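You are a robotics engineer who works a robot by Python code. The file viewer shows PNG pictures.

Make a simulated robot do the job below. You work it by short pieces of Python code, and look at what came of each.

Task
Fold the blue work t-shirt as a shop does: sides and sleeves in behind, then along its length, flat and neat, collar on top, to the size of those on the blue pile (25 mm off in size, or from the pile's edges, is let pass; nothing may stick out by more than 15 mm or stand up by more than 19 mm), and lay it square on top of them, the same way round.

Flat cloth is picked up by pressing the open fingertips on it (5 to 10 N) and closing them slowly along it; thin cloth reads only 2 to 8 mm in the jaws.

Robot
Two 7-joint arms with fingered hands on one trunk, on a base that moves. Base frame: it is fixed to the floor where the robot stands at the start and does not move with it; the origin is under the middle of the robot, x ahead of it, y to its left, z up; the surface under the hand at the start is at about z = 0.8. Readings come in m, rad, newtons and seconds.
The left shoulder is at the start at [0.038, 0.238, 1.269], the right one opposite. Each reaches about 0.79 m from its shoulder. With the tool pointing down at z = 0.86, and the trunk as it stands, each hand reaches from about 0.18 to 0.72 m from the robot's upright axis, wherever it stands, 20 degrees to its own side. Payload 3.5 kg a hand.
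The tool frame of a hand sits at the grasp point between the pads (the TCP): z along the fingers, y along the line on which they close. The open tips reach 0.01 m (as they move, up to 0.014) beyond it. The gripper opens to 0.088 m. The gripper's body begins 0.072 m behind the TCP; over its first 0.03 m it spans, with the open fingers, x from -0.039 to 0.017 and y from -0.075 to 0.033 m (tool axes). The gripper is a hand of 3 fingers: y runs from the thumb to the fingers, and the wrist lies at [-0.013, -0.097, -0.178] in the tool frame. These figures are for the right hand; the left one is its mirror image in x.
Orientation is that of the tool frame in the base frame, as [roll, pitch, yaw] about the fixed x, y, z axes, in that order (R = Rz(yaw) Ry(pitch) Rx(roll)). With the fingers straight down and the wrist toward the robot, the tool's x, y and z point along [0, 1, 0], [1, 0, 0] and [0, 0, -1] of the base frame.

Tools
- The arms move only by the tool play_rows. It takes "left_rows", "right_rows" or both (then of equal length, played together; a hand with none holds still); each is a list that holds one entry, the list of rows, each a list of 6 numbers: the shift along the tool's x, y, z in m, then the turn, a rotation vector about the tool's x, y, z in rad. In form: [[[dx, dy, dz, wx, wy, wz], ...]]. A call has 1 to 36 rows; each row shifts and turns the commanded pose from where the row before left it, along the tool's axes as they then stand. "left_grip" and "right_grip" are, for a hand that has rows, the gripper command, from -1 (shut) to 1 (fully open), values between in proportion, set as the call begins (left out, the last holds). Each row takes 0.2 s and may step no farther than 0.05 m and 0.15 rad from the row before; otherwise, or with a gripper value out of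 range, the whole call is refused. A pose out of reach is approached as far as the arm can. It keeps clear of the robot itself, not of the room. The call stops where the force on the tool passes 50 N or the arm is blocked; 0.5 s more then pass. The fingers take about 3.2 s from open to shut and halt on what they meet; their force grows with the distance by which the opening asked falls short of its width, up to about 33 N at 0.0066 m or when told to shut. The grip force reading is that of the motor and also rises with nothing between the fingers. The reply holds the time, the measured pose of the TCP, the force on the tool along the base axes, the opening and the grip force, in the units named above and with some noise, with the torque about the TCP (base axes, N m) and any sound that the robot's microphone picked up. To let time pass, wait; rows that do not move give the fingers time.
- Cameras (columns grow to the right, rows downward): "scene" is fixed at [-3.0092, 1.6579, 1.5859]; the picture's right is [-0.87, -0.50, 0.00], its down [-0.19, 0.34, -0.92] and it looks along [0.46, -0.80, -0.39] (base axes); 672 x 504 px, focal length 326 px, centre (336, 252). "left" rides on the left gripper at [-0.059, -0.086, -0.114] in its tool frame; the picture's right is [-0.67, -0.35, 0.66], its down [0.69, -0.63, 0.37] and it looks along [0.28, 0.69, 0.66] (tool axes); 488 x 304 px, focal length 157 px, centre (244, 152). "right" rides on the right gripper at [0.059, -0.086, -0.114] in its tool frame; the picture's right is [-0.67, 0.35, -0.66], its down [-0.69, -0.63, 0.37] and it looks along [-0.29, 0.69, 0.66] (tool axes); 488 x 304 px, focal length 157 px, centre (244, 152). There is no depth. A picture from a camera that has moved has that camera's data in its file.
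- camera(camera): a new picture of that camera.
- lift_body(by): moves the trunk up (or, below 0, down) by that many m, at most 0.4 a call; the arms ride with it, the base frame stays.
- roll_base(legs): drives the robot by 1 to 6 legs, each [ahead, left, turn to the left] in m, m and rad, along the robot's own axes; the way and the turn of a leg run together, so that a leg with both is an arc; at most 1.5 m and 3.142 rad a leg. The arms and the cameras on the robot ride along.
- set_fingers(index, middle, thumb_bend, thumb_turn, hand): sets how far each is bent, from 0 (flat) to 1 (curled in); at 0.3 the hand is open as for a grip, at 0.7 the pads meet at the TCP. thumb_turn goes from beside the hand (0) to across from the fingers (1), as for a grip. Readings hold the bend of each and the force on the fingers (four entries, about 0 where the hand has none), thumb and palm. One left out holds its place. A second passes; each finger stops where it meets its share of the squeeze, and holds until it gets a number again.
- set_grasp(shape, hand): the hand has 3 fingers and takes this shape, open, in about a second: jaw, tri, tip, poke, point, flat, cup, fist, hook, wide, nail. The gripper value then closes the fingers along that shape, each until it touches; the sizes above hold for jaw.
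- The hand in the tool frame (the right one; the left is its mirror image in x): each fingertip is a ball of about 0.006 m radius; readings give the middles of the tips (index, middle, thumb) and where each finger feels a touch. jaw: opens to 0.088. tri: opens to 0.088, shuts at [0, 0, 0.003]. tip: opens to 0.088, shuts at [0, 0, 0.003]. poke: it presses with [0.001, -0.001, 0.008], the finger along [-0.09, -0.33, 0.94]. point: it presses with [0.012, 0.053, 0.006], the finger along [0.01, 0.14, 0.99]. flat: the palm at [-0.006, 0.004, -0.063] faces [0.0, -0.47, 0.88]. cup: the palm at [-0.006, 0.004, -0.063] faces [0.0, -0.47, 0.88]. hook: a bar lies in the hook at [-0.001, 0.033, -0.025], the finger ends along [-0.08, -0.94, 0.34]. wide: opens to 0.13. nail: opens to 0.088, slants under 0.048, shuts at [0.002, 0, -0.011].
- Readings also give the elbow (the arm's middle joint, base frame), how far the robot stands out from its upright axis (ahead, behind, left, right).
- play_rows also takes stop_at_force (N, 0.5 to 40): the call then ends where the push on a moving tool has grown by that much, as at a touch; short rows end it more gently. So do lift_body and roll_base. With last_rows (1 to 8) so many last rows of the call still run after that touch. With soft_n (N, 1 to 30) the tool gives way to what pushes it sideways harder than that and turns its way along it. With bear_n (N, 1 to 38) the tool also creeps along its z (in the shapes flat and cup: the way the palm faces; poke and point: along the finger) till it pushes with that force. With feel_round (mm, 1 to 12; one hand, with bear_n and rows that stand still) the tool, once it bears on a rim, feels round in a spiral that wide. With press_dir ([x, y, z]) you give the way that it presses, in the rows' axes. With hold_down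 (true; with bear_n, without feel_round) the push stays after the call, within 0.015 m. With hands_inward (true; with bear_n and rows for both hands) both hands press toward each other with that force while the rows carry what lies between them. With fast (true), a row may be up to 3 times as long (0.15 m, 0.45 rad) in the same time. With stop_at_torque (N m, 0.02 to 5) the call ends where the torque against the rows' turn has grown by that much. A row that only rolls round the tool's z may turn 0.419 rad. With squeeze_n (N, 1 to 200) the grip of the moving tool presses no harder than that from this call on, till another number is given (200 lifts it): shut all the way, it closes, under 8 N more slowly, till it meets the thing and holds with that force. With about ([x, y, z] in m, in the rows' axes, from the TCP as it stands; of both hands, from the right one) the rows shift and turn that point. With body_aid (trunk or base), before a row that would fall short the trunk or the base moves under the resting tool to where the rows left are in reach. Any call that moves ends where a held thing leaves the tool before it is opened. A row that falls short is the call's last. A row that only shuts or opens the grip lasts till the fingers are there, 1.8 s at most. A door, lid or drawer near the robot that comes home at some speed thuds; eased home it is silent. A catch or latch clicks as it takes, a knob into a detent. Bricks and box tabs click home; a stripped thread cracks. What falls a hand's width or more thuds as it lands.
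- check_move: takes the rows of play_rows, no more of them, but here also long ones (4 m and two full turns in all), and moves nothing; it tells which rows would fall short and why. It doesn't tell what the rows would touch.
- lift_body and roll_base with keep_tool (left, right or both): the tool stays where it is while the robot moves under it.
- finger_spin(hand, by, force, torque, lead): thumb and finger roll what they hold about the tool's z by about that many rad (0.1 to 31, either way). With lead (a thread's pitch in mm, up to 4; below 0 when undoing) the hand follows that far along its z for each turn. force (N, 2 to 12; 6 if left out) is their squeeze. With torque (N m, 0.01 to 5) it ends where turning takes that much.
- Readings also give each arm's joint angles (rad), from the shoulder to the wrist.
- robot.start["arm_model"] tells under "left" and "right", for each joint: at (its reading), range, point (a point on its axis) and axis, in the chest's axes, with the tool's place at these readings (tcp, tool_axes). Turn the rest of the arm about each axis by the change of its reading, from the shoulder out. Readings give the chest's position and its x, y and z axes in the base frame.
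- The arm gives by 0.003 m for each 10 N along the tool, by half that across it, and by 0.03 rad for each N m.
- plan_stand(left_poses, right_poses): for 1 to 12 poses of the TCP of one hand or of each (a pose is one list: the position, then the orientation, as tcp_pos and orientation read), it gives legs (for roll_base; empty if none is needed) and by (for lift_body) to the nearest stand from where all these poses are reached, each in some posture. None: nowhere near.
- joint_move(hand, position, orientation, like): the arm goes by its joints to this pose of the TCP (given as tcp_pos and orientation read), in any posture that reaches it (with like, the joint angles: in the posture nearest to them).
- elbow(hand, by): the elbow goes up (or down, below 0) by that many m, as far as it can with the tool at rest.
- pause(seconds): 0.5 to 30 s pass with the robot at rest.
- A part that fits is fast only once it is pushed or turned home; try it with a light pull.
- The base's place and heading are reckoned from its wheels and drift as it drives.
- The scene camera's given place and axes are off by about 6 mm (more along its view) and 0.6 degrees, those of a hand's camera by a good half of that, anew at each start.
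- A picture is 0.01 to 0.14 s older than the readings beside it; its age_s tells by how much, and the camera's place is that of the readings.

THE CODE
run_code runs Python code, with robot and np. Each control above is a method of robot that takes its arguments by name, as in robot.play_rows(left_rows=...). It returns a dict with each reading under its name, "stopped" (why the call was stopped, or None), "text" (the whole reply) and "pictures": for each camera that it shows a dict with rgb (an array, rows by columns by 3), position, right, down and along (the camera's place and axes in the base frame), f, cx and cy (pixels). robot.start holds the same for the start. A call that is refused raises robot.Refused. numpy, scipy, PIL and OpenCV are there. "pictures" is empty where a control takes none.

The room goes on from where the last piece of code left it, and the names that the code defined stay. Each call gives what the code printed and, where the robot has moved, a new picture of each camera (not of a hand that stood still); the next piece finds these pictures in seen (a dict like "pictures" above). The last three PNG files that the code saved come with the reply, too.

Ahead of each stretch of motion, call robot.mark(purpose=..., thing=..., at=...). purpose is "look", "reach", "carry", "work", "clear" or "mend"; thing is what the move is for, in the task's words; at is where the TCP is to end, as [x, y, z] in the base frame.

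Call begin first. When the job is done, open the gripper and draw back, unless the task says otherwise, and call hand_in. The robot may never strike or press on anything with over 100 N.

Request:
begin()

```text
The code runs in /workdir/runs/start0.
t: 0.0
left_tcp_pos: [0.4375, 0.18, 1.0792]
left_orientation: [-3.14, 0.002, 1.571]
left_wrist_force: [0.0, 0.0, 0.0]
left_torque: [0.0, 0.0, 0.0]
left_finger_gap: 0.0876
left_grasp_force: 0.1
left_shape: jaw
left_bend: [0.3, 0.3, 0.3, 0.97]
left_finger forces: [0.0, 0.0, 0.0, 0.0, 0.0, 0.1]
left_fingertips: [[-0.0047, 0.0496, 0.002], [0.01, 0.05, 0.0026], [0.0006, -0.0501, 0.001]]
left_joint angles: [0.918, 1.031, -0.761, 2.257, 1.452, -1.96, 1.854]
left_elbow: [0.236, 0.454, 1.194]
right_tcp_pos: [0.44, -0.1835, 1.0714]
right_orientation: [-3.14, 0.0, 1.569]
right_wrist_force: [0.0, 0.0, 0.0]
right_torque: [0.0, 0.0, 0.0]
right_finger_gap: 0.0876
right_grasp_force: 0.0
right_shape: jaw
right_bend: [0.3, 0.3, 0.3, 0.97]
right_finger forces: [0.0, 0.1, 0.0, 0.0, 0.1, 0.0]
right_fingertips: [[0.0051, 0.0487, 0.0013], [-0.0089, 0.0502, 0.0034], [0.0006, -0.0496, 0.0014]]
right_joint angles: [0.632, 0.642, -0.367, 2.231, 1.442, -2.407, 1.733]
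right_elbow: [0.218, -0.39, 1.079]
trunk travel left (down, up): [-0.337, 0.117]
robot x, y, heading: [0.0023, 0.002, -0.001]
stands out: [0.5, 0.23, 0.52, 0.46]
chest position: [-0.0157, 0.0002, 1.2623]
chest axes: [[0.9992, 0.0, -0.0402], [0.0, 1.0, -0.0002], [0.0402, 0.0002, 0.9992]]
at 0 s; pictures: scene, right, left
```

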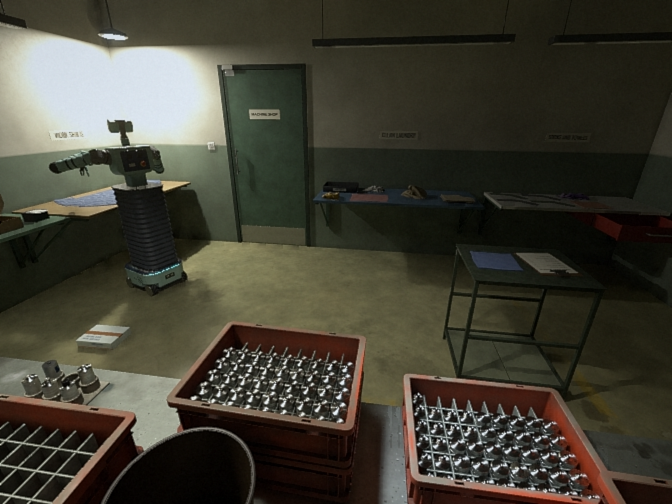

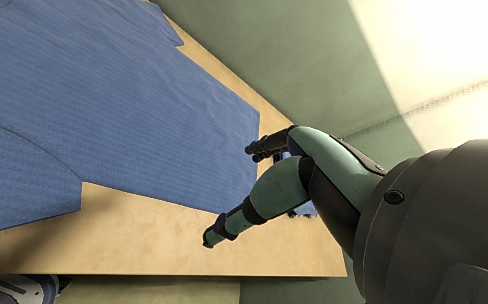

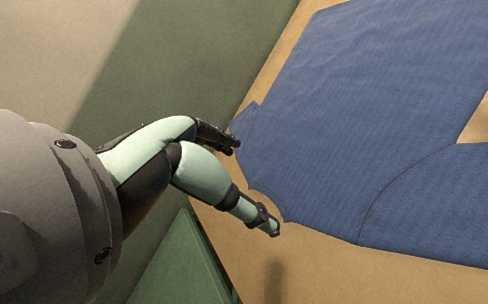

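```python
from PIL import Image
import cv2, os
print(robot.start.keys())
P=robot.start['pictures']
for k,v in P.items():
    print(k,{a:(b if a!='rgb' else b.shape) for a,b in v.items()})
def rect(pic,z=0.8,xr=(0.0,1.3),yr=(-1.2,0.9),s=0.002,grid=True):
    # top view: up = +x, left = +y
    xs=np.arange(xr[1],xr[0],-s); ys=np.arange(yr[1],yr[0],-s)
    X,Y=np.meshgrid(xs,ys,indexing='ij')
    D=np.stack([X,Y,np.full_like(X,z)],-1)-np.array(pic['position'])
    a=D@np.array(pic['along']); 
    u=pic['cx']+pic['f']*(D@np.array(pic['right']))/a
    v=pic['cy']+pic['f']*(D@np.array(pic['down']))/a
    u[a<=0.01]=-10;v[a<=0.01]=-10
    im=cv2.remap(np.ascontiguousarray(pic['rgb']),u.astype(np.float32),v.astype(np.float32),cv2.INTER_CUBIC)
    if grid:
        for x in np.arange(np.ceil(xr[0]*10)/10,xr[1],0.1):
            r=int(round((xr[1]-x)/s)); 
            ov=im.copy(); cv2.line(ov,(0,r),(im.shape[1],r),(255,255,255),1); im=cv2.addWeighted(ov,0.3,im,0.7,0)
            cv2.putText(im,'%.1f'%x,(0,r-2),0,0.4,(255,255,0),1)
        for y in np.arange(np.ceil(yr[0]*10)/10,yr[1],0.1):
            c=int(round((yr[1]-y)/s)); 
            ov=im.copy(); cv2.line(ov,(c,0),(c,im.shape[0]),(255,255,255),1); im=cv2.addWeighted(ov,0.3,im,0.7,0)
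            cv2.putText(im,'%.1f'%y,(c+1,12),0,0.4,(255,255,0),1)
    return im
def save(im,n): Image.fromarray(im).save(n)
save(rect(P['right']),'r.png'); save(rect(P['left']),'l.png')
save(cv2.resize(P['scene']['rgb'][100:300,0:240],None,fx=5,fy=5,interpolation=cv2.INTER_CUBIC),'s.png')
print(robot.start['arm_model'])
```

```text
dict_keys(['stopped', 'text', 't', 'left_tcp_pos', 'left_orientation', 'left_wrist_force', 'left_torque', 'left_finger_gap', 'left_grasp_force', 'left_shape', 'left_bend', 'left_finger forces', 'left_fingertips', 'left_joint angles', 'left_elbow', 'right_tcp_pos', 'right_orientation', 'right_wrist_force', 'right_torque', 'right_finger_gap', 'right_grasp_force', 'right_shape', 'right_bend', 'right_finger forces', 'right_fingertips', 'right_joint angles', 'right_elbow', 'trunk travel left (down, up)', 'robot x, y, heading', 'stands out', 'chest position', 'chest axes', 'pictures', 'arm_model'])
scene {'position': array([-3.0092,  1.6579,  1.5859]), 'right': array([-0.8685, -0.4958,  0.    ]), 'down': array([-0.1925,  0.3373, -0.9215]), 'along': array([ 0.4568, -0.8003, -0.3884]), 'f': 325.7, 'cx': 336.0, 'cy': 252.0, 'age_s': 0.031, 'rgb': (504, 672, 3)}
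right {'position': array([ 0.3552, -0.1246,  1.1853]), 'right': array([ 0.3497, -0.6694,  0.6554]), 'down': array([-0.6302, -0.6858, -0.3641]), 'along': array([ 0.6933, -0.2857, -0.6617]), 'f': 156.7, 'cx': 244.0, 'cy': 152.0, 'age_s': 0.016, 'rgb': (304, 488, 3)}
left {'position': array([0.3517, 0.1221, 1.1933]), 'right': array([-0.3497, -0.6713, -0.6536]), 'down': array([-0.63  ,  0.6848, -0.3662]), 'along': array([ 0.6934,  0.2837, -0.6623]), 'f': 156.7, 'cx': 244.0, 'cy': 152.0, 'age_s': 0.013, 'rgb': (304, 488, 3)}
{'left': {'at': [0.91804, 1.03097, -0.76079, 2.25601, 1.45142, -1.95948, 1.85302], 'range': [[-1.15192, 2.96706], [-0.40143, 2.56563], [-2.56563, 2.56563], [0.03491, 2.51327], [-2.86234, 2.86234], [-2.86234, 2.86234], [-3.00197, 3.00197]], 'point': [[0.0372, 0.1728, 0.0011], [0.053, 0.2379, 0.0087], [0.1065, 0.3076, -0.0124], [0.2545, 0.4535, -0.0578], [0.3052, 0.3746, -0.0377], [0.3536, 0.1927, 0.011], [0.3885, 0.1926, -0.0315]], 'axis': [[0.0007, -0.9553, -0.2957], [0.6057, -0.2349, 0.7602], [-0.592, -0.7715, 0.2333], [-0.0325, -0.2664, -0.9633], [-0.249, 0.9356, -0.2503], [-0.9601, 0.2413, -0.1413], [-0.6343, 0.0017, 0.7731]], 'slides': [False, False, False, False, False, False, False], 'tcp': [0.4578, 0.1797, -0.1627], 'tool_axes': [[0.0004, 1.0, -0.0019], [0.9992, -0.0003, 0.0413], [0.0413, -0.0019, -0.9991]]}, 'right': {'at': [0.63146, 0.64246, -0.36565, 2.23001, 1.44182, -2.40681, 1.73259], 'range': [[-1.15192, 2.96706], [-0.40143, 2.56563], [-2.56563, 2.56563], [0.03491, 2.51327], [-2.86234, 2.86234], [-2.86234, 2.86234], [-3.00197, 3.00197]], 'point': [[0.0372, -0.1732, 0.0011], [0.0489, -0.2395, 0.0048], [0.0993, -0.2887, -0.0518], [0.2406, -0.3905, -0.174], [0.2962, -0.3314, -0.123], [0.3565, -0.1964, 0.0033], [0.3914, -0.1964, -0.0393]], 'axis':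 [[-0.0006, -0.9554, 0.2954], [-0.8059, -0.1744, -0.5657], [0.5574, -0.5454, -0.626], [0.102, -0.7033, 0.7035], [0.31, 0.6945, 0.6493], [0.9781, 0.1387, 0.155], [0.6341, -0.0009, -0.7733]], 'slides': [False, False, False, False, False, False, False], 'tcp': [0.4606, -0.1839, -0.1705], 'tool_axes': [[0.0009, 1.0, -0.0005], [0.9992, -0.0009, 0.041], [0.041, -0.0005, -0.9992]]}}
at 0 s; pictures: r.png, l.png, s.png
```

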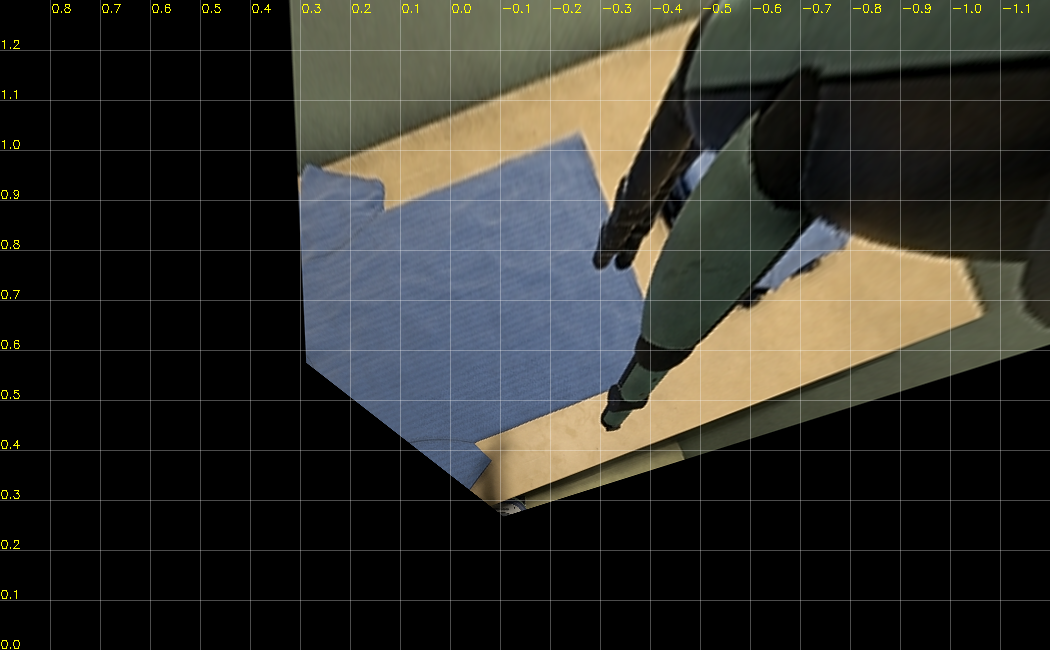

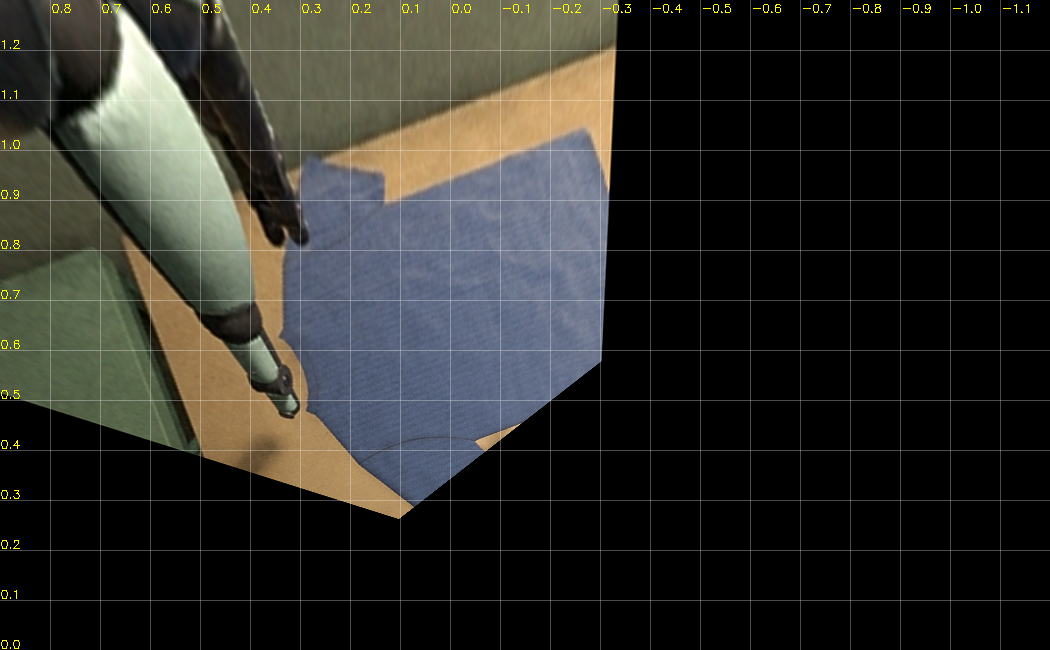

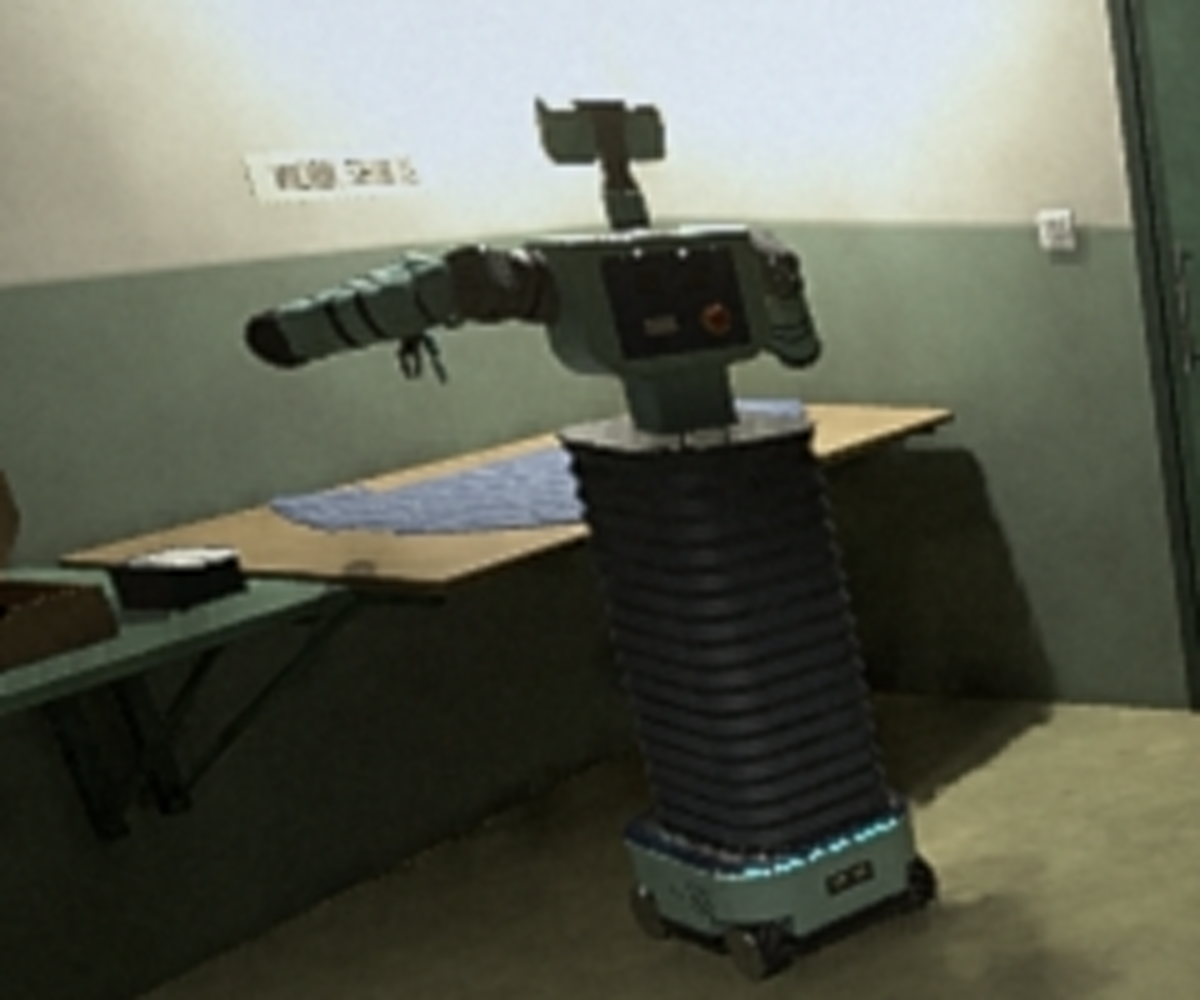

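```python
from scipy.spatial.transform import Rotation as Rot
TH=np.radians(20.7)
def T2B(p):
    p=np.array(p,float); c,s=np.cos(TH),np.sin(TH)
    q=p.copy(); q[...,0]=c*p[...,0]-s*p[...,1]; q[...,1]=s*p[...,0]+c*p[...,1]; return q
def B2T(p):
    p=np.array(p,float); c,s=np.cos(TH),np.sin(TH)
    q=p.copy(); q[...,0]=c*p[...,0]+s*p[...,1]; q[...,1]=-s*p[...,0]+c*p[...,1]; return q
def rectT(pic,z=0.8,ur=(0.15,1.1),vr=(-1.35,0.45),s=0.0015,grid=True,step=0.1):
    us=np.arange(ur[1],ur[0],-s); vs=np.arange(vr[1],vr[0],-s)
    U,V=np.meshgrid(us,vs,indexing='ij')
    D=T2B(np.stack([U,V,np.full_like(U,z)],-1))-np.array(pic['position'])
    a=D@np.array(pic['along']); 
    u=pic['cx']-0.5+pic['f']*(D@np.array(pic['right']))/a
    v=pic['cy']-0.5+pic['f']*(D@np.array(pic['down']))/a
    u[a<=0.01]=-10;v[a<=0.01]=-10
    im=cv2.remap(np.ascontiguousarray(pic['rgb']),u.astype(np.float32),v.astype(np.float32),cv2.INTER_CUBIC)
    if grid: im=gridT(im,ur,vr,s,step)
    return im
def gridT(im,ur,vr,s,step=0.1):
    ov=im.copy()
    xs=np.arange(np.ceil(ur[0]/step)*step,ur[1],step); ys=np.arange(np.ceil(vr[0]/step)*step,vr[1],step)
    for x in xs:
        r=int(round((ur[1]-x)/s)); cv2.line(ov,(0,r),(im.shape[1],r),(255,255,255),1)
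    for y in ys:
        c=int(round((vr[1]-y)/s)); cv2.line(ov,(c,0),(c,im.shape[0]),(255,255,255),1)
    im=cv2.addWeighted(ov,0.25,im,0.75,0)
    for x in xs: cv2.putText(im,'%.2f'%x,(0,int(round((ur[1]-x)/s))-2),0,0.4,(255,255,0),1)
    for y in ys: cv2.putText(im,'%.2f'%y,(int(round((vr[1]-y)/s))+1,12),0,0.4,(255,255,0),1)
    return im
save(rectT(P['right']),'r.png'); save(rectT(P['left']),'l.png')
a=cv2.resize(P['left']['rgb'][60:304,180:488],None,fx=3,fy=3,interpolation=cv2.INTER_CUBIC)
b=cv2.resize(P['right']['rgb'][110:232,230:384],None,fx=6,fy=6,interpolation=cv2.INTER_CUBIC)
save(np.vstack([a,b]),'s.png')
for d in [0.7,0.75,0.8,0.85,0.9,0.95,1.0]:
    for tilt in [0,0.4]:
        R=Rot.from_euler('y',-tilt)*Rot.from_euler('xyz',[np.pi,0,np.pi/2])
        o=list(R.as_euler('xyz'))
        try:
            r=robot.plan_stand(left_poses=[[d,0.25,0.805]+o],right_poses=[[d,-0.25,0.805]+o])
            print(d,tilt,r['text'])
        except Exception as e: print(d,tilt,e)
```

```text
0.7 0 legs: []
by: -0.3
0.7 0.4 legs: []
by: -0.2
0.75 0 legs: [[0.15, 0.0, 0.0]]
by: -0.2
0.75 0.4 legs: []
by: -0.3
0.8 0 legs: [[0.15, 0.0, 0.0]]
by: -0.2
0.8 0.4 legs: [[0.15, 0.0, 0.0]]
by: -0.2
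0.85 0 legs: [[0.225, -0.15, 0.0]]
by: -0.2
0.85 0.4 legs: [[0.15, 0.0, 0.0]]
by: -0.2
0.9 0 legs: [[0.225, -0.15, 0.0]]
by: -0.2
0.9 0.4 legs: [[0.225, -0.15, 0.0]]
by: -0.2
0.95 0 legs: [[0.225, -0.15, 0.0]]
by: -0.2
0.95 0.4 legs: [[0.225, -0.15, 0.0]]
by: -0.2
1.0 0 legs: None
by: None
1.0 0.4 legs: [[0.225, -0.15, 0.0]]
by: -0.2
at 0 s; pictures: scene, r.png, l.png, s.png
```

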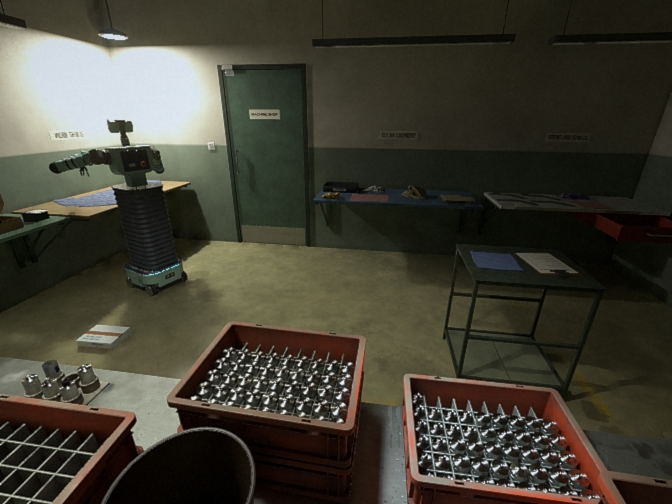

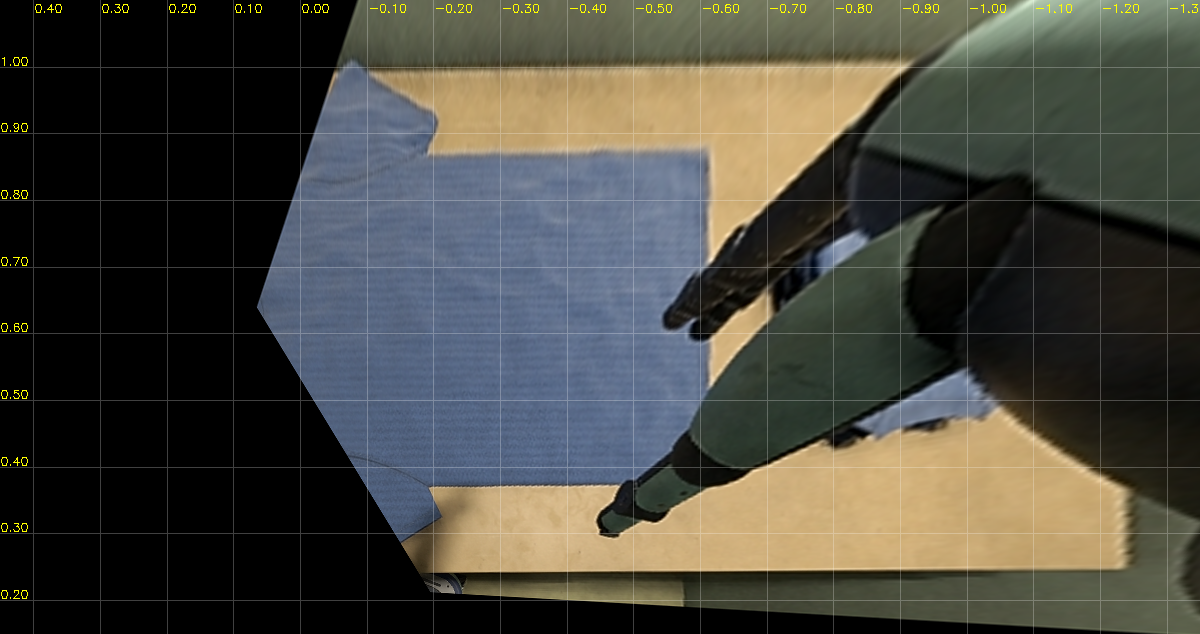

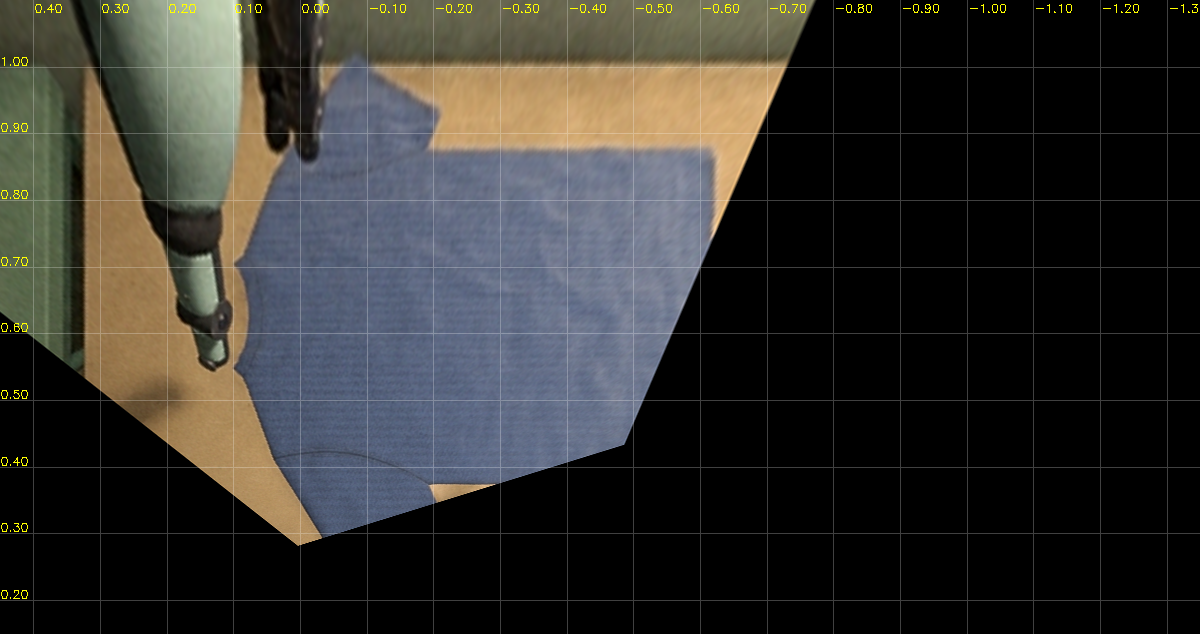

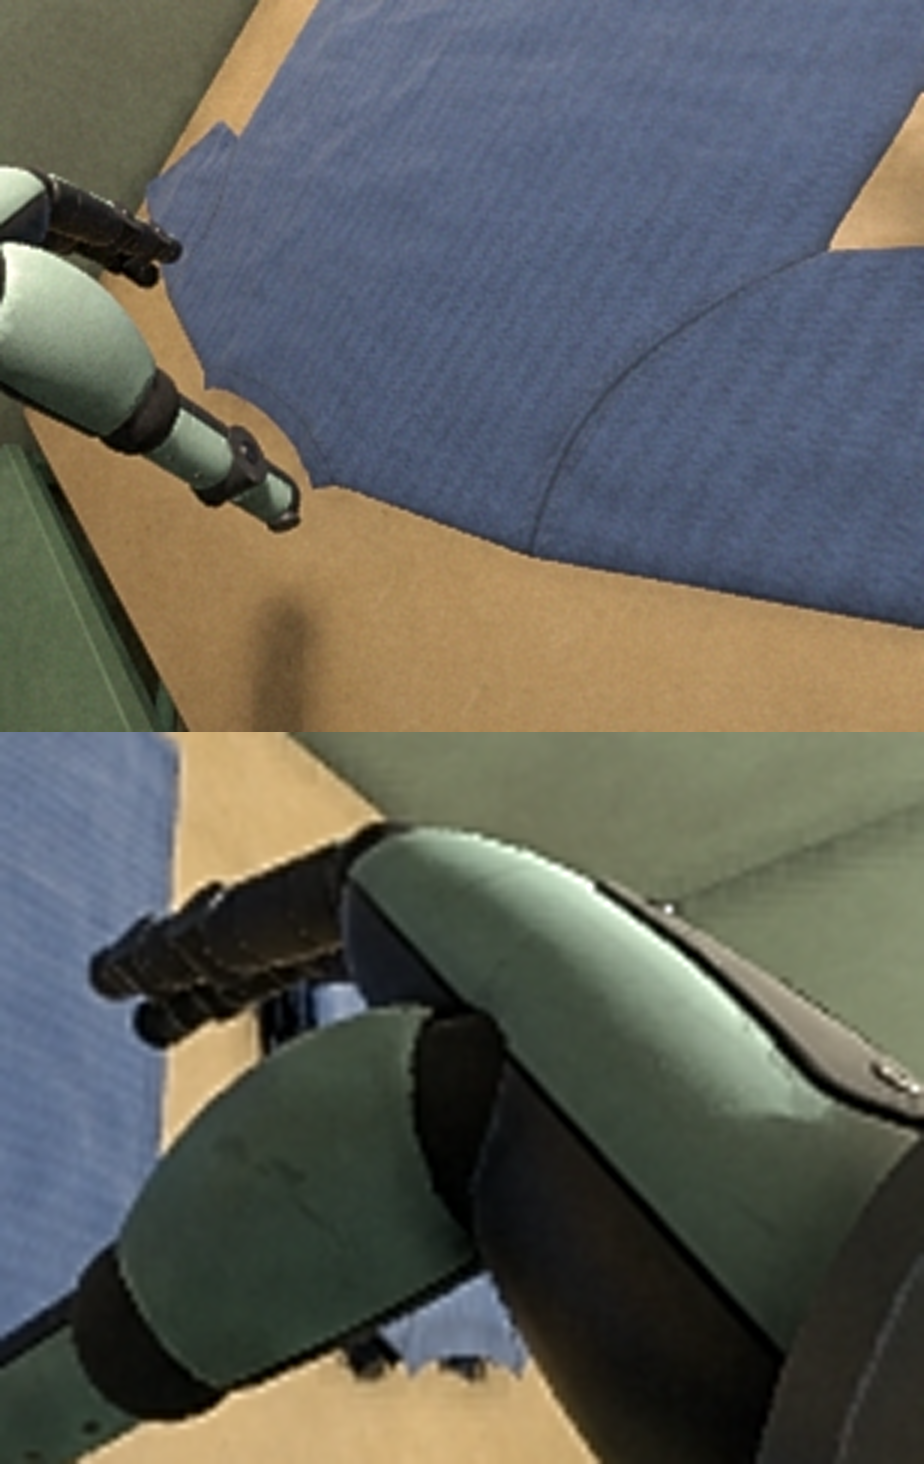

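```python
def ray(pic,px,py):
    d=np.array(pic['along'])+np.array(pic['right'])*(px-pic['cx'])/pic['f']+np.array(pic['down'])*(py-pic['cy'])/pic['f']
    return np.array(pic['position']),d/np.linalg.norm(d)
def onz(pic,px,py,z):
    o,d=ray(pic,px,py); return o+d*(z-o[2])/d[2]
def proj(pic,p):
    D=np.array(p)-np.array(pic['position']); a=D@pic['along']
    return np.stack([pic['cx']+pic['f']*(D@pic['right'])/a,pic['cy']+pic['f']*(D@pic['down'])/a],-1)
S=P['scene']
for n,(x,y) in dict(plL=(560,437),plR=(815,428),midL=(600,620),midR=(855,620),botL=(648,812),botR=(890,795),baseL=(626,835),baseR=(935,880),chestbot=(650,378),chL=(530,245),chR=(760,235)).items():
    o,d=ray(S,x/5,100+y/5); t=-(o[:2]@d[:2])/(d[:2]@d[:2]); p=o+t*d
    print(n,p.round(3),np.hypot(*p[:2]).round(3))
for n,(x,y) in dict(w1=(655,938),w2=(758,978),w3=(922,905)).items():
    print(n,onz(S,x/5,100+y/5,0).round(3))
for n,(x,y) in dict(t1=(60,558),t2=(443,583),t3=(953,411)).items():
    print(n,B2T(onz(S,x/5,100+y/5,0.8)).round(3))
ims=[robot.camera(camera='scene')['pictures']['scene']['rgb'].astype(float) for i in range(8)]
m=np.mean(ims,0)
c=np.clip(255*(m[105:305,60:210]/255)**0.6,0,255).astype(np.uint8)
save(cv2.resize(c,None,fx=6,fy=6,interpolation=cv2.INTER_CUBIC),'s.png')
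ims=[robot.camera(camera='right')['pictures']['right']['rgb'].astype(float) for i in range(4)]
m=np.mean(ims,0)
c=np.clip(255*(m[240:304,0:130]/255)**0.6,0,255).astype(np.uint8)
save(cv2.resize(c,None,fx=7,fy=7,interpolation=cv2.INTER_CUBIC),'r.png')
```

```text
plL [0.081 0.169 1.004] 0.188
plR [-0.111 -0.176  0.979] 0.208
midL [0.087 0.181 0.674] 0.201
midR [-0.112 -0.176  0.605] 0.209
botL [0.089 0.187 0.293] 0.207
botR [-0.11  -0.175  0.232] 0.207
baseL [0.105 0.228 0.258] 0.251
baseR [-0.141 -0.216  0.028] 0.258
chestbot [0.016 0.03  1.09 ] 0.034
chL [0.07  0.142 1.322] 0.158
chR [-0.097 -0.156  1.322] 0.184
w1 [0.176 0.194 0.   ]
w2 [-0.15   0.188  0.   ]
w3 [-0.164 -0.161  0.   ]
t1 [1.024 0.316 0.8  ]
t2 [0.228 0.344 0.8  ]
t3 [ 0.234 -1.182  0.8  ]
at 0 s; pictures: s.png, r.png
```

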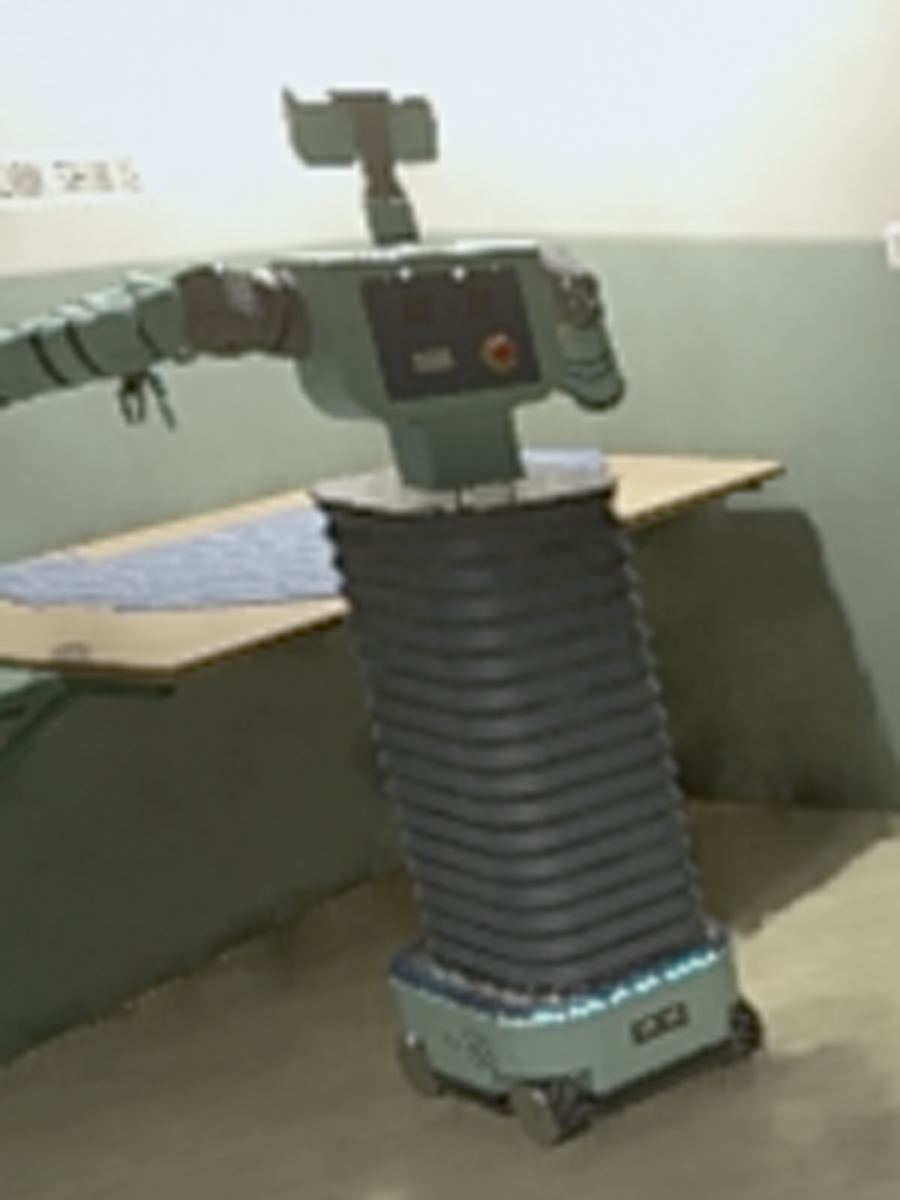

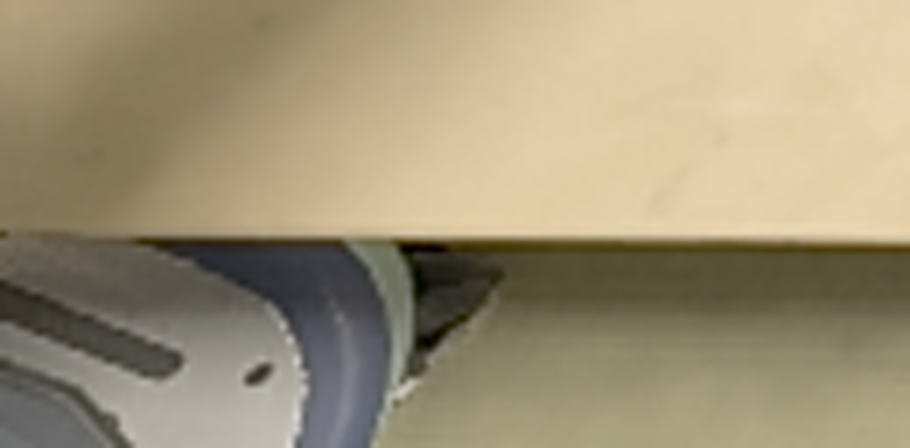

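```python
from scipy.optimize import least_squares
AM=robot.start['arm_model']
def fk(h,q):
    m=AM[h]; R=np.eye(3); t=np.zeros(3); pts=[]
    for i in range(7):
        ax=np.array(m['axis'][i]); ax=ax/np.linalg.norm(ax); p=np.array(m['point'][i])
        pts.append(R@p+t)
        Ri=Rot.from_rotvec(ax*(q[i]-m['at'][i])).as_matrix()
        t=R@(p-Ri@p)+t; R=R@Ri
    return R@np.array(m['tcp'])+t, R@np.array(m['tool_axes']).T, np.array(pts)
st=robot.start
CP=np.array(st['chest position']); CA=np.array(st['chest axes']).T
for h in ['left','right']:
    p,R,pts=fk(h,st[h+'_joint angles']); print(h,(CP+CA@p).round(4),st[h+'_tcp_pos']); print((CP+pts@CA.T).round(3))
    print(np.linalg.norm(np.diff(pts,axis=0),axis=1).round(3))
def Rt(yaw=0,tilt=0,roll=0):
    # in the table frame: yaw about z (0: thumb toward robot, fingers far), tilt>0: tool z leans toward tool +y (away), roll: about the tool y line
    R0=np.array([[0,1,0],[1,0,0],[0,0,-1.]]).T
    return Rot.from_euler('z',yaw).as_matrix()@Rot.from_euler('y',-tilt).as_matrix()@Rot.from_euler('x',roll).as_matrix()@R0
def ik(h,p,R,base=(0,0,0),dz=0,q0=None,w=0.002):
    # p,R in table frame; base=(u,v,heading in table frame)
    Rb=Rot.from_euler('z',base[2]).as_matrix()
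    C=Rb@CA; c=np.array([base[0],base[1],0])+Rb@(CP-np.array([0.002,0,0]))+[0,0,dz]
    pc=C.T@(np.array(p)-c); Rc=C.T@R
    rg=np.array(AM[h]['range']); q0=np.array(AM[h]['at'] if q0 is None else q0); q0=np.clip(q0,rg[:,0]+0.041,rg[:,1]-0.041)
    def f(q):
        a,b,_=fk(h,q); return np.r_[a-pc,0.2*Rot.from_matrix(b@Rc.T).as_rotvec(),w*(q-q0)]
    r=least_squares(f,q0,bounds=(rg[:,0]+0.04,rg[:,1]-0.04),max_nfev=60)
    a,b,pts=fk(h,r.x)
    return r.x,np.linalg.norm(r.fun[:6]),c+pts@C.T
for dz in [0,-0.1,-0.15,-0.2]:
    for tilt in [0,0.4,0.8]:
        out=[]
        for u in [0.25,0.3,0.65,0.7,0.74,0.78,0.82]:
            q,e,pts=ik('left',[u,0.26,0.805],Rt(0,tilt),dz=dz); out.append('%.2f:%3.0f/%.2f'%(u,e*1000,pts[3][2]))
        print(dz,tilt,out)
```

```text
left [0.4349 0.1797 1.0812] [0.4375, 0.18, 1.0792]
[[0.022 0.173 1.262]
 [0.038 0.238 1.269]
 [0.09  0.308 1.246]
 [0.236 0.454 1.194]
 [0.288 0.375 1.212]
 [0.338 0.193 1.259]
 [0.371 0.193 1.215]]
[0.067 0.09  0.213 0.096 0.194 0.055]
right [ 0.4374 -0.1831  1.0735] [0.44, -0.1835, 1.0714]
[[ 0.022 -0.173  1.262]
 [ 0.033 -0.239  1.265]
 [ 0.081 -0.288  1.207]
 [ 0.218 -0.39   1.079]
 [ 0.275 -0.331  1.128]
 [ 0.34  -0.196  1.251]
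 [ 0.374 -0.196  1.207]]
[0.067 0.09  0.213 0.096 0.194 0.055]
0 0 ['0.25:  0/1.13', '0.30:  0/1.12', '0.65:  2/1.12', '0.70: 41/1.13', '0.74: 73/1.13', '0.78:105/1.13', '0.82:139/1.14']
0 0.4 ['0.25:  0/1.12', '0.30:  0/1.12', '0.65:  0/1.08', '0.70: 19/1.10', '0.74: 52/1.11', '0.78: 86/1.12', '0.82:120/1.12']
0 0.8 ['0.25:  0/1.07', '0.30:  0/1.08', '0.65:  4/1.05', '0.70: 33/1.07', '0.74: 61/1.08', '0.78: 92/1.10', '0.82:124/1.11']
-0.1 0 ['0.25: 14/0.89', '0.30:  0/1.07', '0.65:  0/1.05', '0.70:  6/1.07', '0.74: 38/1.08', '0.78: 70/1.08', '0.82:104/1.08']
-0.1 0.4 ['0.25:  1/1.03', '0.30:  0/1.06', '0.65:  0/1.02', '0.70:  0/1.04', '0.74:  6/1.05', '0.78: 41/1.05', '0.82: 77/1.06']
-0.1 0.8 ['0.25:  0/1.03', '0.30:  0/1.04', '0.65:  0/1.04', '0.70:  0/1.04', '0.74:  8/1.01', '0.78: 40/1.03', '0.82: 75/1.03']
-0.15 0 ['0.25: 49/0.85', '0.30: 16/0.83', '0.65:  0/1.01', '0.70:  0/1.03', '0.74: 26/1.05', '0.78: 58/1.05', '0.82: 91/1.05']
-0.15 0.4 ['0.25: 34/0.89', '0.30: 17/0.85', '0.65:  0/1.00', '0.70:  0/1.01', '0.74:  0/1.02', '0.78: 24/1.03', '0.82: 60/1.03']
-0.15 0.8 ['0.25:  0/1.01', '0.30:  0/1.01', '0.65:  0/1.00', '0.70:  0/1.00', '0.74:  0/1.01', '0.78: 18/0.99', '0.82: 53/1.00']
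-0.2 0 ['0.25: 71/0.88', '0.30: 37/0.81', '0.65:  0/0.98', '0.70:  0/1.00', '0.74: 17/1.03', '0.78: 49/1.02', '0.82: 82/1.02']
-0.2 0.4 ['0.25: 71/0.87', '0.30: 54/0.82', '0.65:  0/0.96', '0.70:  0/0.97', '0.74:  0/0.99', '0.78: 10/1.00', '0.82: 46/1.00']
-0.2 0.8 ['0.25: 21/0.89', '0.30: 12/0.83', '0.65:  0/0.96', '0.70:  0/0.96', '0.74:  0/0.96', '0.78:  1/0.98', '0.82: 35/0.97']
at 0 s; pictures: none, as the robot has not moved
```

```python
LAST=dict(robot.start)
RZ=lambda a: Rot.from_euler('z',a).as_matrix()
def upd(r):
    global LAST
    for k,v in r.items():
        if k!='pictures': LAST[k]=v
    return r
def pose(h,r=None):
    r=r or LAST
    return B2T(r[h+'_tcp_pos']), RZ(-TH)@Rot.from_euler('xyz',r[h+'_orientation']).as_matrix()
def basep(r=None):
    r=r or LAST
    x,y,a=r['robot x, y, heading']; p=B2T([x,y,0]); return np.array([p[0],p[1],a-TH])
def brief(r=None):
    r=r or LAST
    print('t',r['t'],'stopped',r['stopped'],'base',basep(r).round(3),'chest z',r['chest position'][2])
    for h in ['left','right']:
        p,R=pose(h,r); e=Rot.from_matrix(R@Rt().T).as_euler('xyz')
        print(h,p.round(4),'roll,tilt,yaw',(e*[1,-1,1]).round(3),'F',B2T(r[h+'_wrist_force']).round(1),'gap',r[h+'_finger_gap'],'gf',r[h+'_grasp_force'],'ff',r[h+'_finger forces'],'elb',B2T(r[h+'_elbow']).round(3),'q',r[h+'_joint angles'])
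def leg_to(u,v,a):
    b=basep(); d=RZ(-b[2])[:2,:2]@(np.array([u,v])-b[:2]); th=a-b[2]
    d=RZ(-th/2)[:2,:2]@d/np.sinc(th/2/np.pi); return [float(d[0]),float(d[1]),float(th)]
lg=leg_to(0.0,-0.34,0); print(lg)
robot.mark(purpose='reach',thing='blue work t-shirt',at=list(T2B([0.44,-0.52,1.07])))
r=upd(robot.roll_base(legs=[lg])); brief(); print(r['text'][:300])
```

```text
[0.058952627267906725, -0.3378372035962449, 0.3622831551628262]
t 2.4 stopped None base [-0.007 -0.346 -0.01 ] chest z 1.2623
left [ 0.4334 -0.1661  1.0787] roll,tilt,yaw [-0.005 -0.002 -0.007] F [-2.1 -0.6 -2.2] gap 0.0876 gf 0.0 ff [0.0, 0.0, 0.1, 0.0, 0.0, 0.0] elb [0.234 0.106 1.194] q [0.918, 1.031, -0.761, 2.257, 1.452, -1.958, 1.852]
right [ 0.4331 -0.5298  1.0718] roll,tilt,yaw [-0.004 -0.002 -0.009] F [-2.1  0.1  1.5] gap 0.0876 gf 0.1 ff [0.0, 0.1, 0.1, 0.1, 0.0, 0.0] elb [ 0.21  -0.738  1.079] q [0.632, 0.644, -0.367, 2.231, 1.443, -2.407, 1.735]
t: 2.4
left_tcp_pos: [0.4641, -0.0022, 1.0787]
left_orientation: [-3.14, 0.005, 1.925]
left_wrist_force: [-1.8, -1.3, -2.2]
left_torque: [0.14, -0.6, 0.3]
left_finger_gap: 0.0876
left_grasp_force: 0.0
left_shape: jaw
left_bend: [0.3, 0.3, 0.3, 0.97]
left_finger forces: [0.0, 0.0, 0.1, 0.0, 0.0, 0.0]
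at 2 s; pictures: scene, right, left
```

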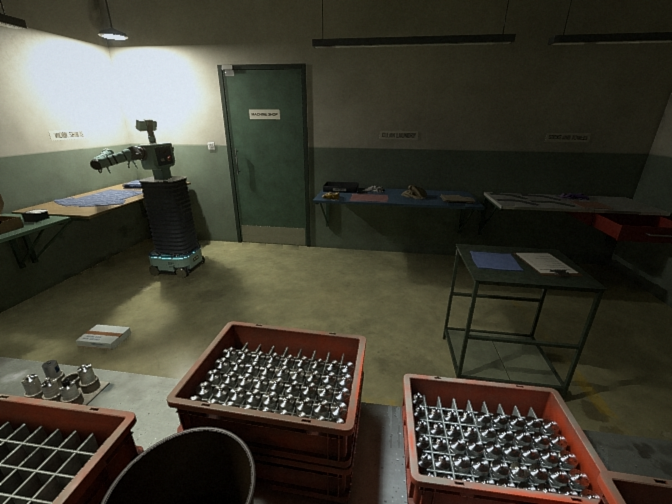

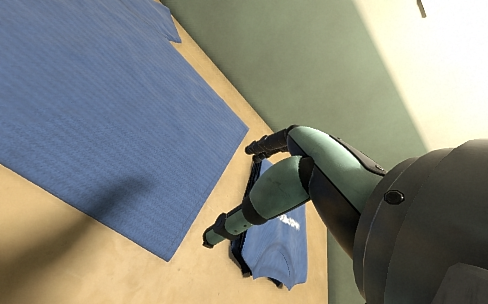

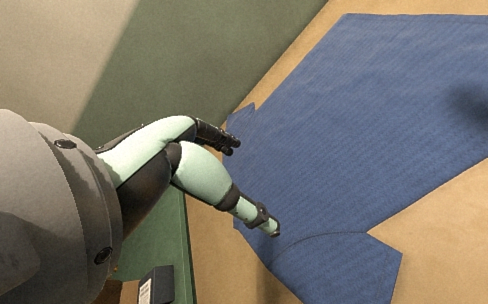

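```python
def snap(c,n=4):
    ps=[robot.camera(camera=c)['pictures'][c] for i in range(n)]
    p=dict(ps[-1]); p['rgb']=np.mean([q['rgb'].astype(float) for q in ps],0).round().astype(np.uint8); return p
R1=snap('right'); L1=snap('left')
save(rectT(R1),'r.png'); save(rectT(L1),'l.png')
save(cv2.resize(R1['rgb'][130:304,200:340],None,fx=6,fy=6,interpolation=cv2.INTER_CUBIC),'s.png')
```

```text
at 2 s; pictures: r.png, l.png, s.png
```

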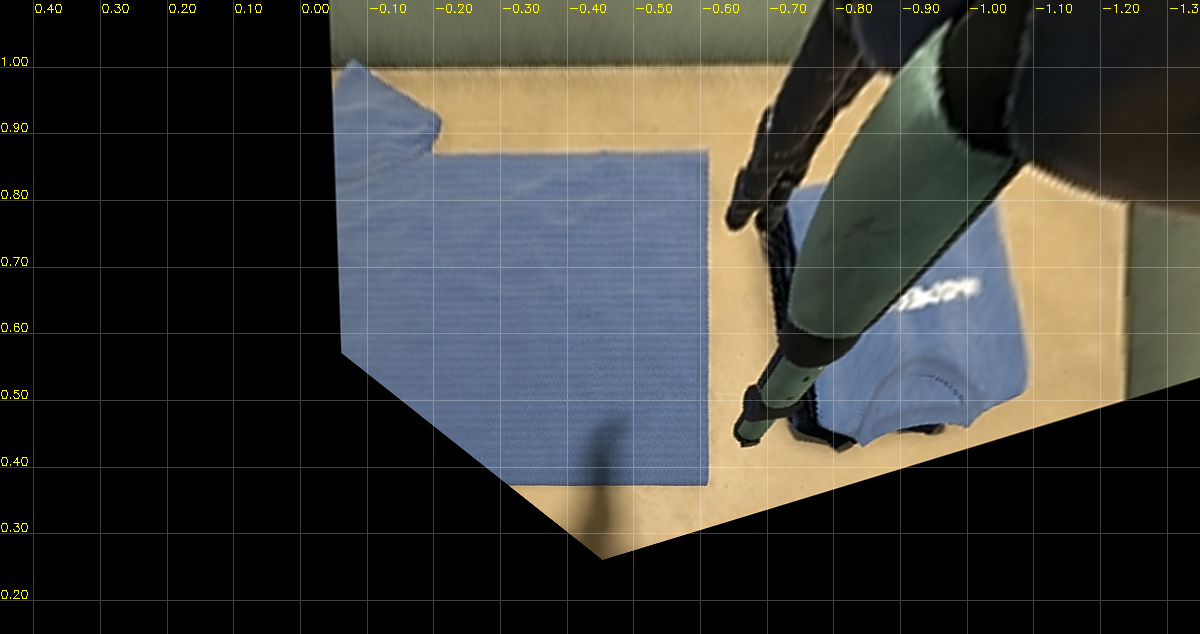

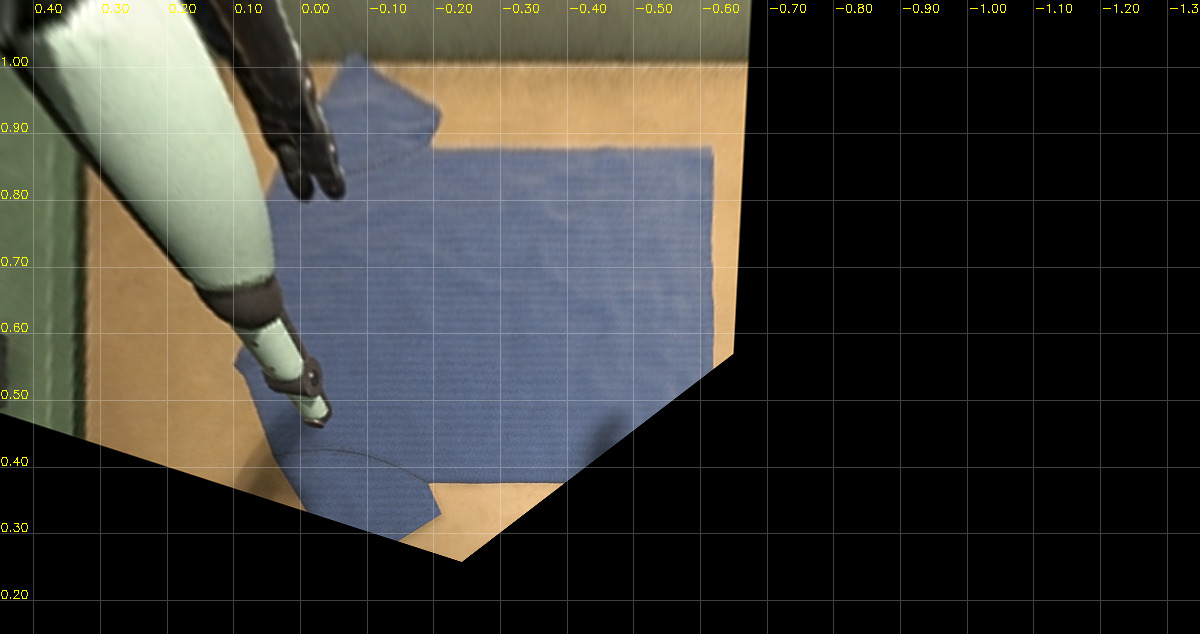

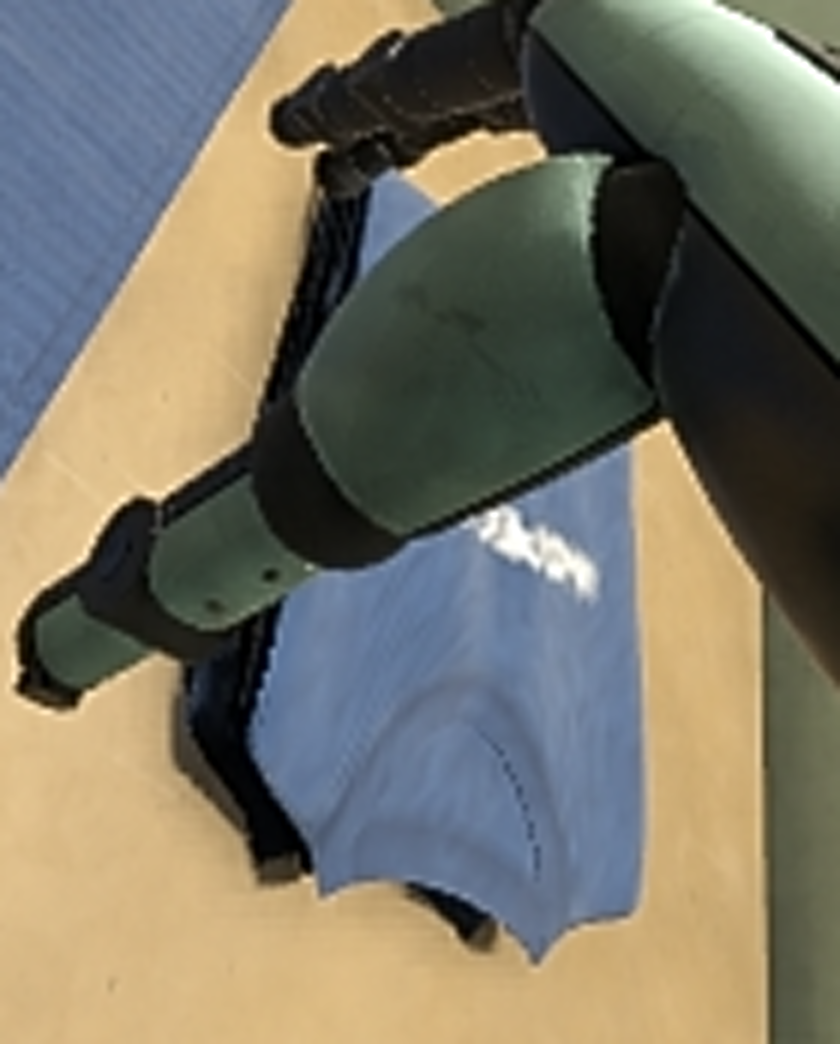

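```python
R0p=P['right']
for z in [0.84,0.85]:
    pass
a=rectT(R0p,z=0.845,ur=(0.35,0.85),vr=(-1.15,-0.6),s=0.001,step=0.05); b=rectT(R1,z=0.845,ur=(0.35,0.85),vr=(-1.15,-0.6),s=0.001,step=0.05)
save(np.hstack([a,b]),'r.png')
def tri(obs):
    A=np.zeros((3,3)); b=np.zeros(3)
    for pic,px,py in obs:
        o,d=ray(pic,px,py); M=np.eye(3)-np.outer(d,d); A+=M; b+=M@o
    return B2T(np.linalg.solve(A,b))
print('tipL',tri([(R0p,230+412/6,110+(1375-732)/6),(R1,200+322/6,130+897/6)]))
print('tipR',tri([(R0p,230+523/6,110+(1378-732)/6),(R1,200+538/6,130+965/6)]))
for z in [0.84,0.85]:
    print(z,[B2T(onz(R1,200+x/6,130+y/6,z))[:2].round(3) for x,y in [(250,745),(322,897),(538,965),(638,912),(633,450),(378,172)]])
print('bottom',[B2T(onz(R1,200+x/6,130+y/6,0.8))[:2].round(3) for x,y in [(172,760),(262,885),(487,950),(318,170)]])
def qnow(h): return np.array(LAST[h+'_joint angles'])
for dz in [-0.06,-0.08,-0.1,-0.12]:
    q=qnow('left'); out=[]
    for (u,z,t) in [(0.35,0.9,0),(0.283,0.81,0),(0.31,0.81,0),(0.485,1.0,0),(0.68,0.82,0),(0.72,0.82,0.2),(0.74,0.86,0.3)]:
        q,e,pts=ik('left',[u,-0.09,z],Rt(0,t),base=basep(),dz=dz,q0=q); out.append('%.2f:%3.0f/%.2f'%(u,e*1000,pts[3][2]))
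        if u==0.283: print(q.round(2))
    print(dz,out)
    q=qnow('right'); out=[]
    for (u,z,t) in [(0.40,0.9,0),(0.40,0.81,0),(0.485,0.9,-0.3),(0.56,0.82,-0.6),(0.61,0.85,-0.6)]:
        q,e,pts=ik('right',[u,-0.59,z],Rt(0,t),base=basep(),dz=dz,q0=q); out.append('%.2f:%3.0f/%.2f'%(u,e*1000,pts[3][2]))
    print(dz,'R',out)
```

```text
tipL [ 0.42479492 -0.80716692  0.8374831 ]
tipR [ 0.44910493 -0.94261006  0.84269463]
0.84 [array([ 0.452, -0.747]), array([ 0.422, -0.806]), array([ 0.448, -0.947]), array([ 0.497, -1.025]), array([ 0.75 , -0.986]), array([ 0.757, -0.703])]
0.85 [array([ 0.449, -0.739]), array([ 0.42 , -0.796]), array([ 0.445, -0.933]), array([ 0.492, -1.009]), array([ 0.738, -0.971]), array([ 0.745, -0.696])]
bottom [array([ 0.441, -0.742]), array([ 0.422, -0.809]), array([ 0.452, -0.961]), array([ 0.762, -0.687])]
[ 0.15  1.21 -0.95  2.37  0.42 -1.34  1.77]
-0.06 ['0.35:  0/1.12', '0.28:  0/1.08', '0.31:  0/1.07', '0.48:  0/1.15', '0.68:  1/1.10', '0.72: 14/1.09', '0.74: 10/1.10']
-0.06 R ['0.40:  0/0.99', '0.40:  0/0.97', '0.48:  0/1.04', '0.56:  0/1.09', '0.61: 23/1.13']
[ 0.15  1.25 -0.91  2.43  0.49 -1.39  1.77]
-0.08 ['0.35:  0/1.11', '0.28:  0/1.07', '0.31:  0/1.06', '0.48:  0/1.14', '0.68:  0/1.08', '0.72:  7/1.08', '0.74:  3/1.10']
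-0.08 R ['0.40:  0/0.97', '0.40:  0/0.95', '0.48:  0/1.02', '0.56:  0/1.07', '0.61: 20/1.12']
[-0.11  1.05 -0.53  2.47  0.62 -1.49  1.49]
-0.1 ['0.35:  0/1.08', '0.28:  0/1.00', '0.31:  0/0.99', '0.48:  0/1.08', '0.68:  0/1.05', '0.72:  1/1.07', '0.74:  0/1.07']
-0.1 R ['0.40:  0/0.95', '0.40:  0/0.93', '0.48:  0/1.01', '0.56:  0/1.05', '0.61: 17/1.11']
[-0.3   0.24 -0.03  2.47  0.74 -1.81  0.71]
-0.12 ['0.35:  2/0.92', '0.28: 10/0.86', '0.31:  0/0.85', '0.48:  0/0.97', '0.68:  0/1.02', '0.72:  0/1.03', '0.74:  0/1.04']
-0.12 R ['0.40:  0/0.93', '0.40:  0/0.91', '0.48:  0/1.00', '0.56:  0/1.03', '0.61: 14/1.10']
at 2 s; pictures: r.png
```

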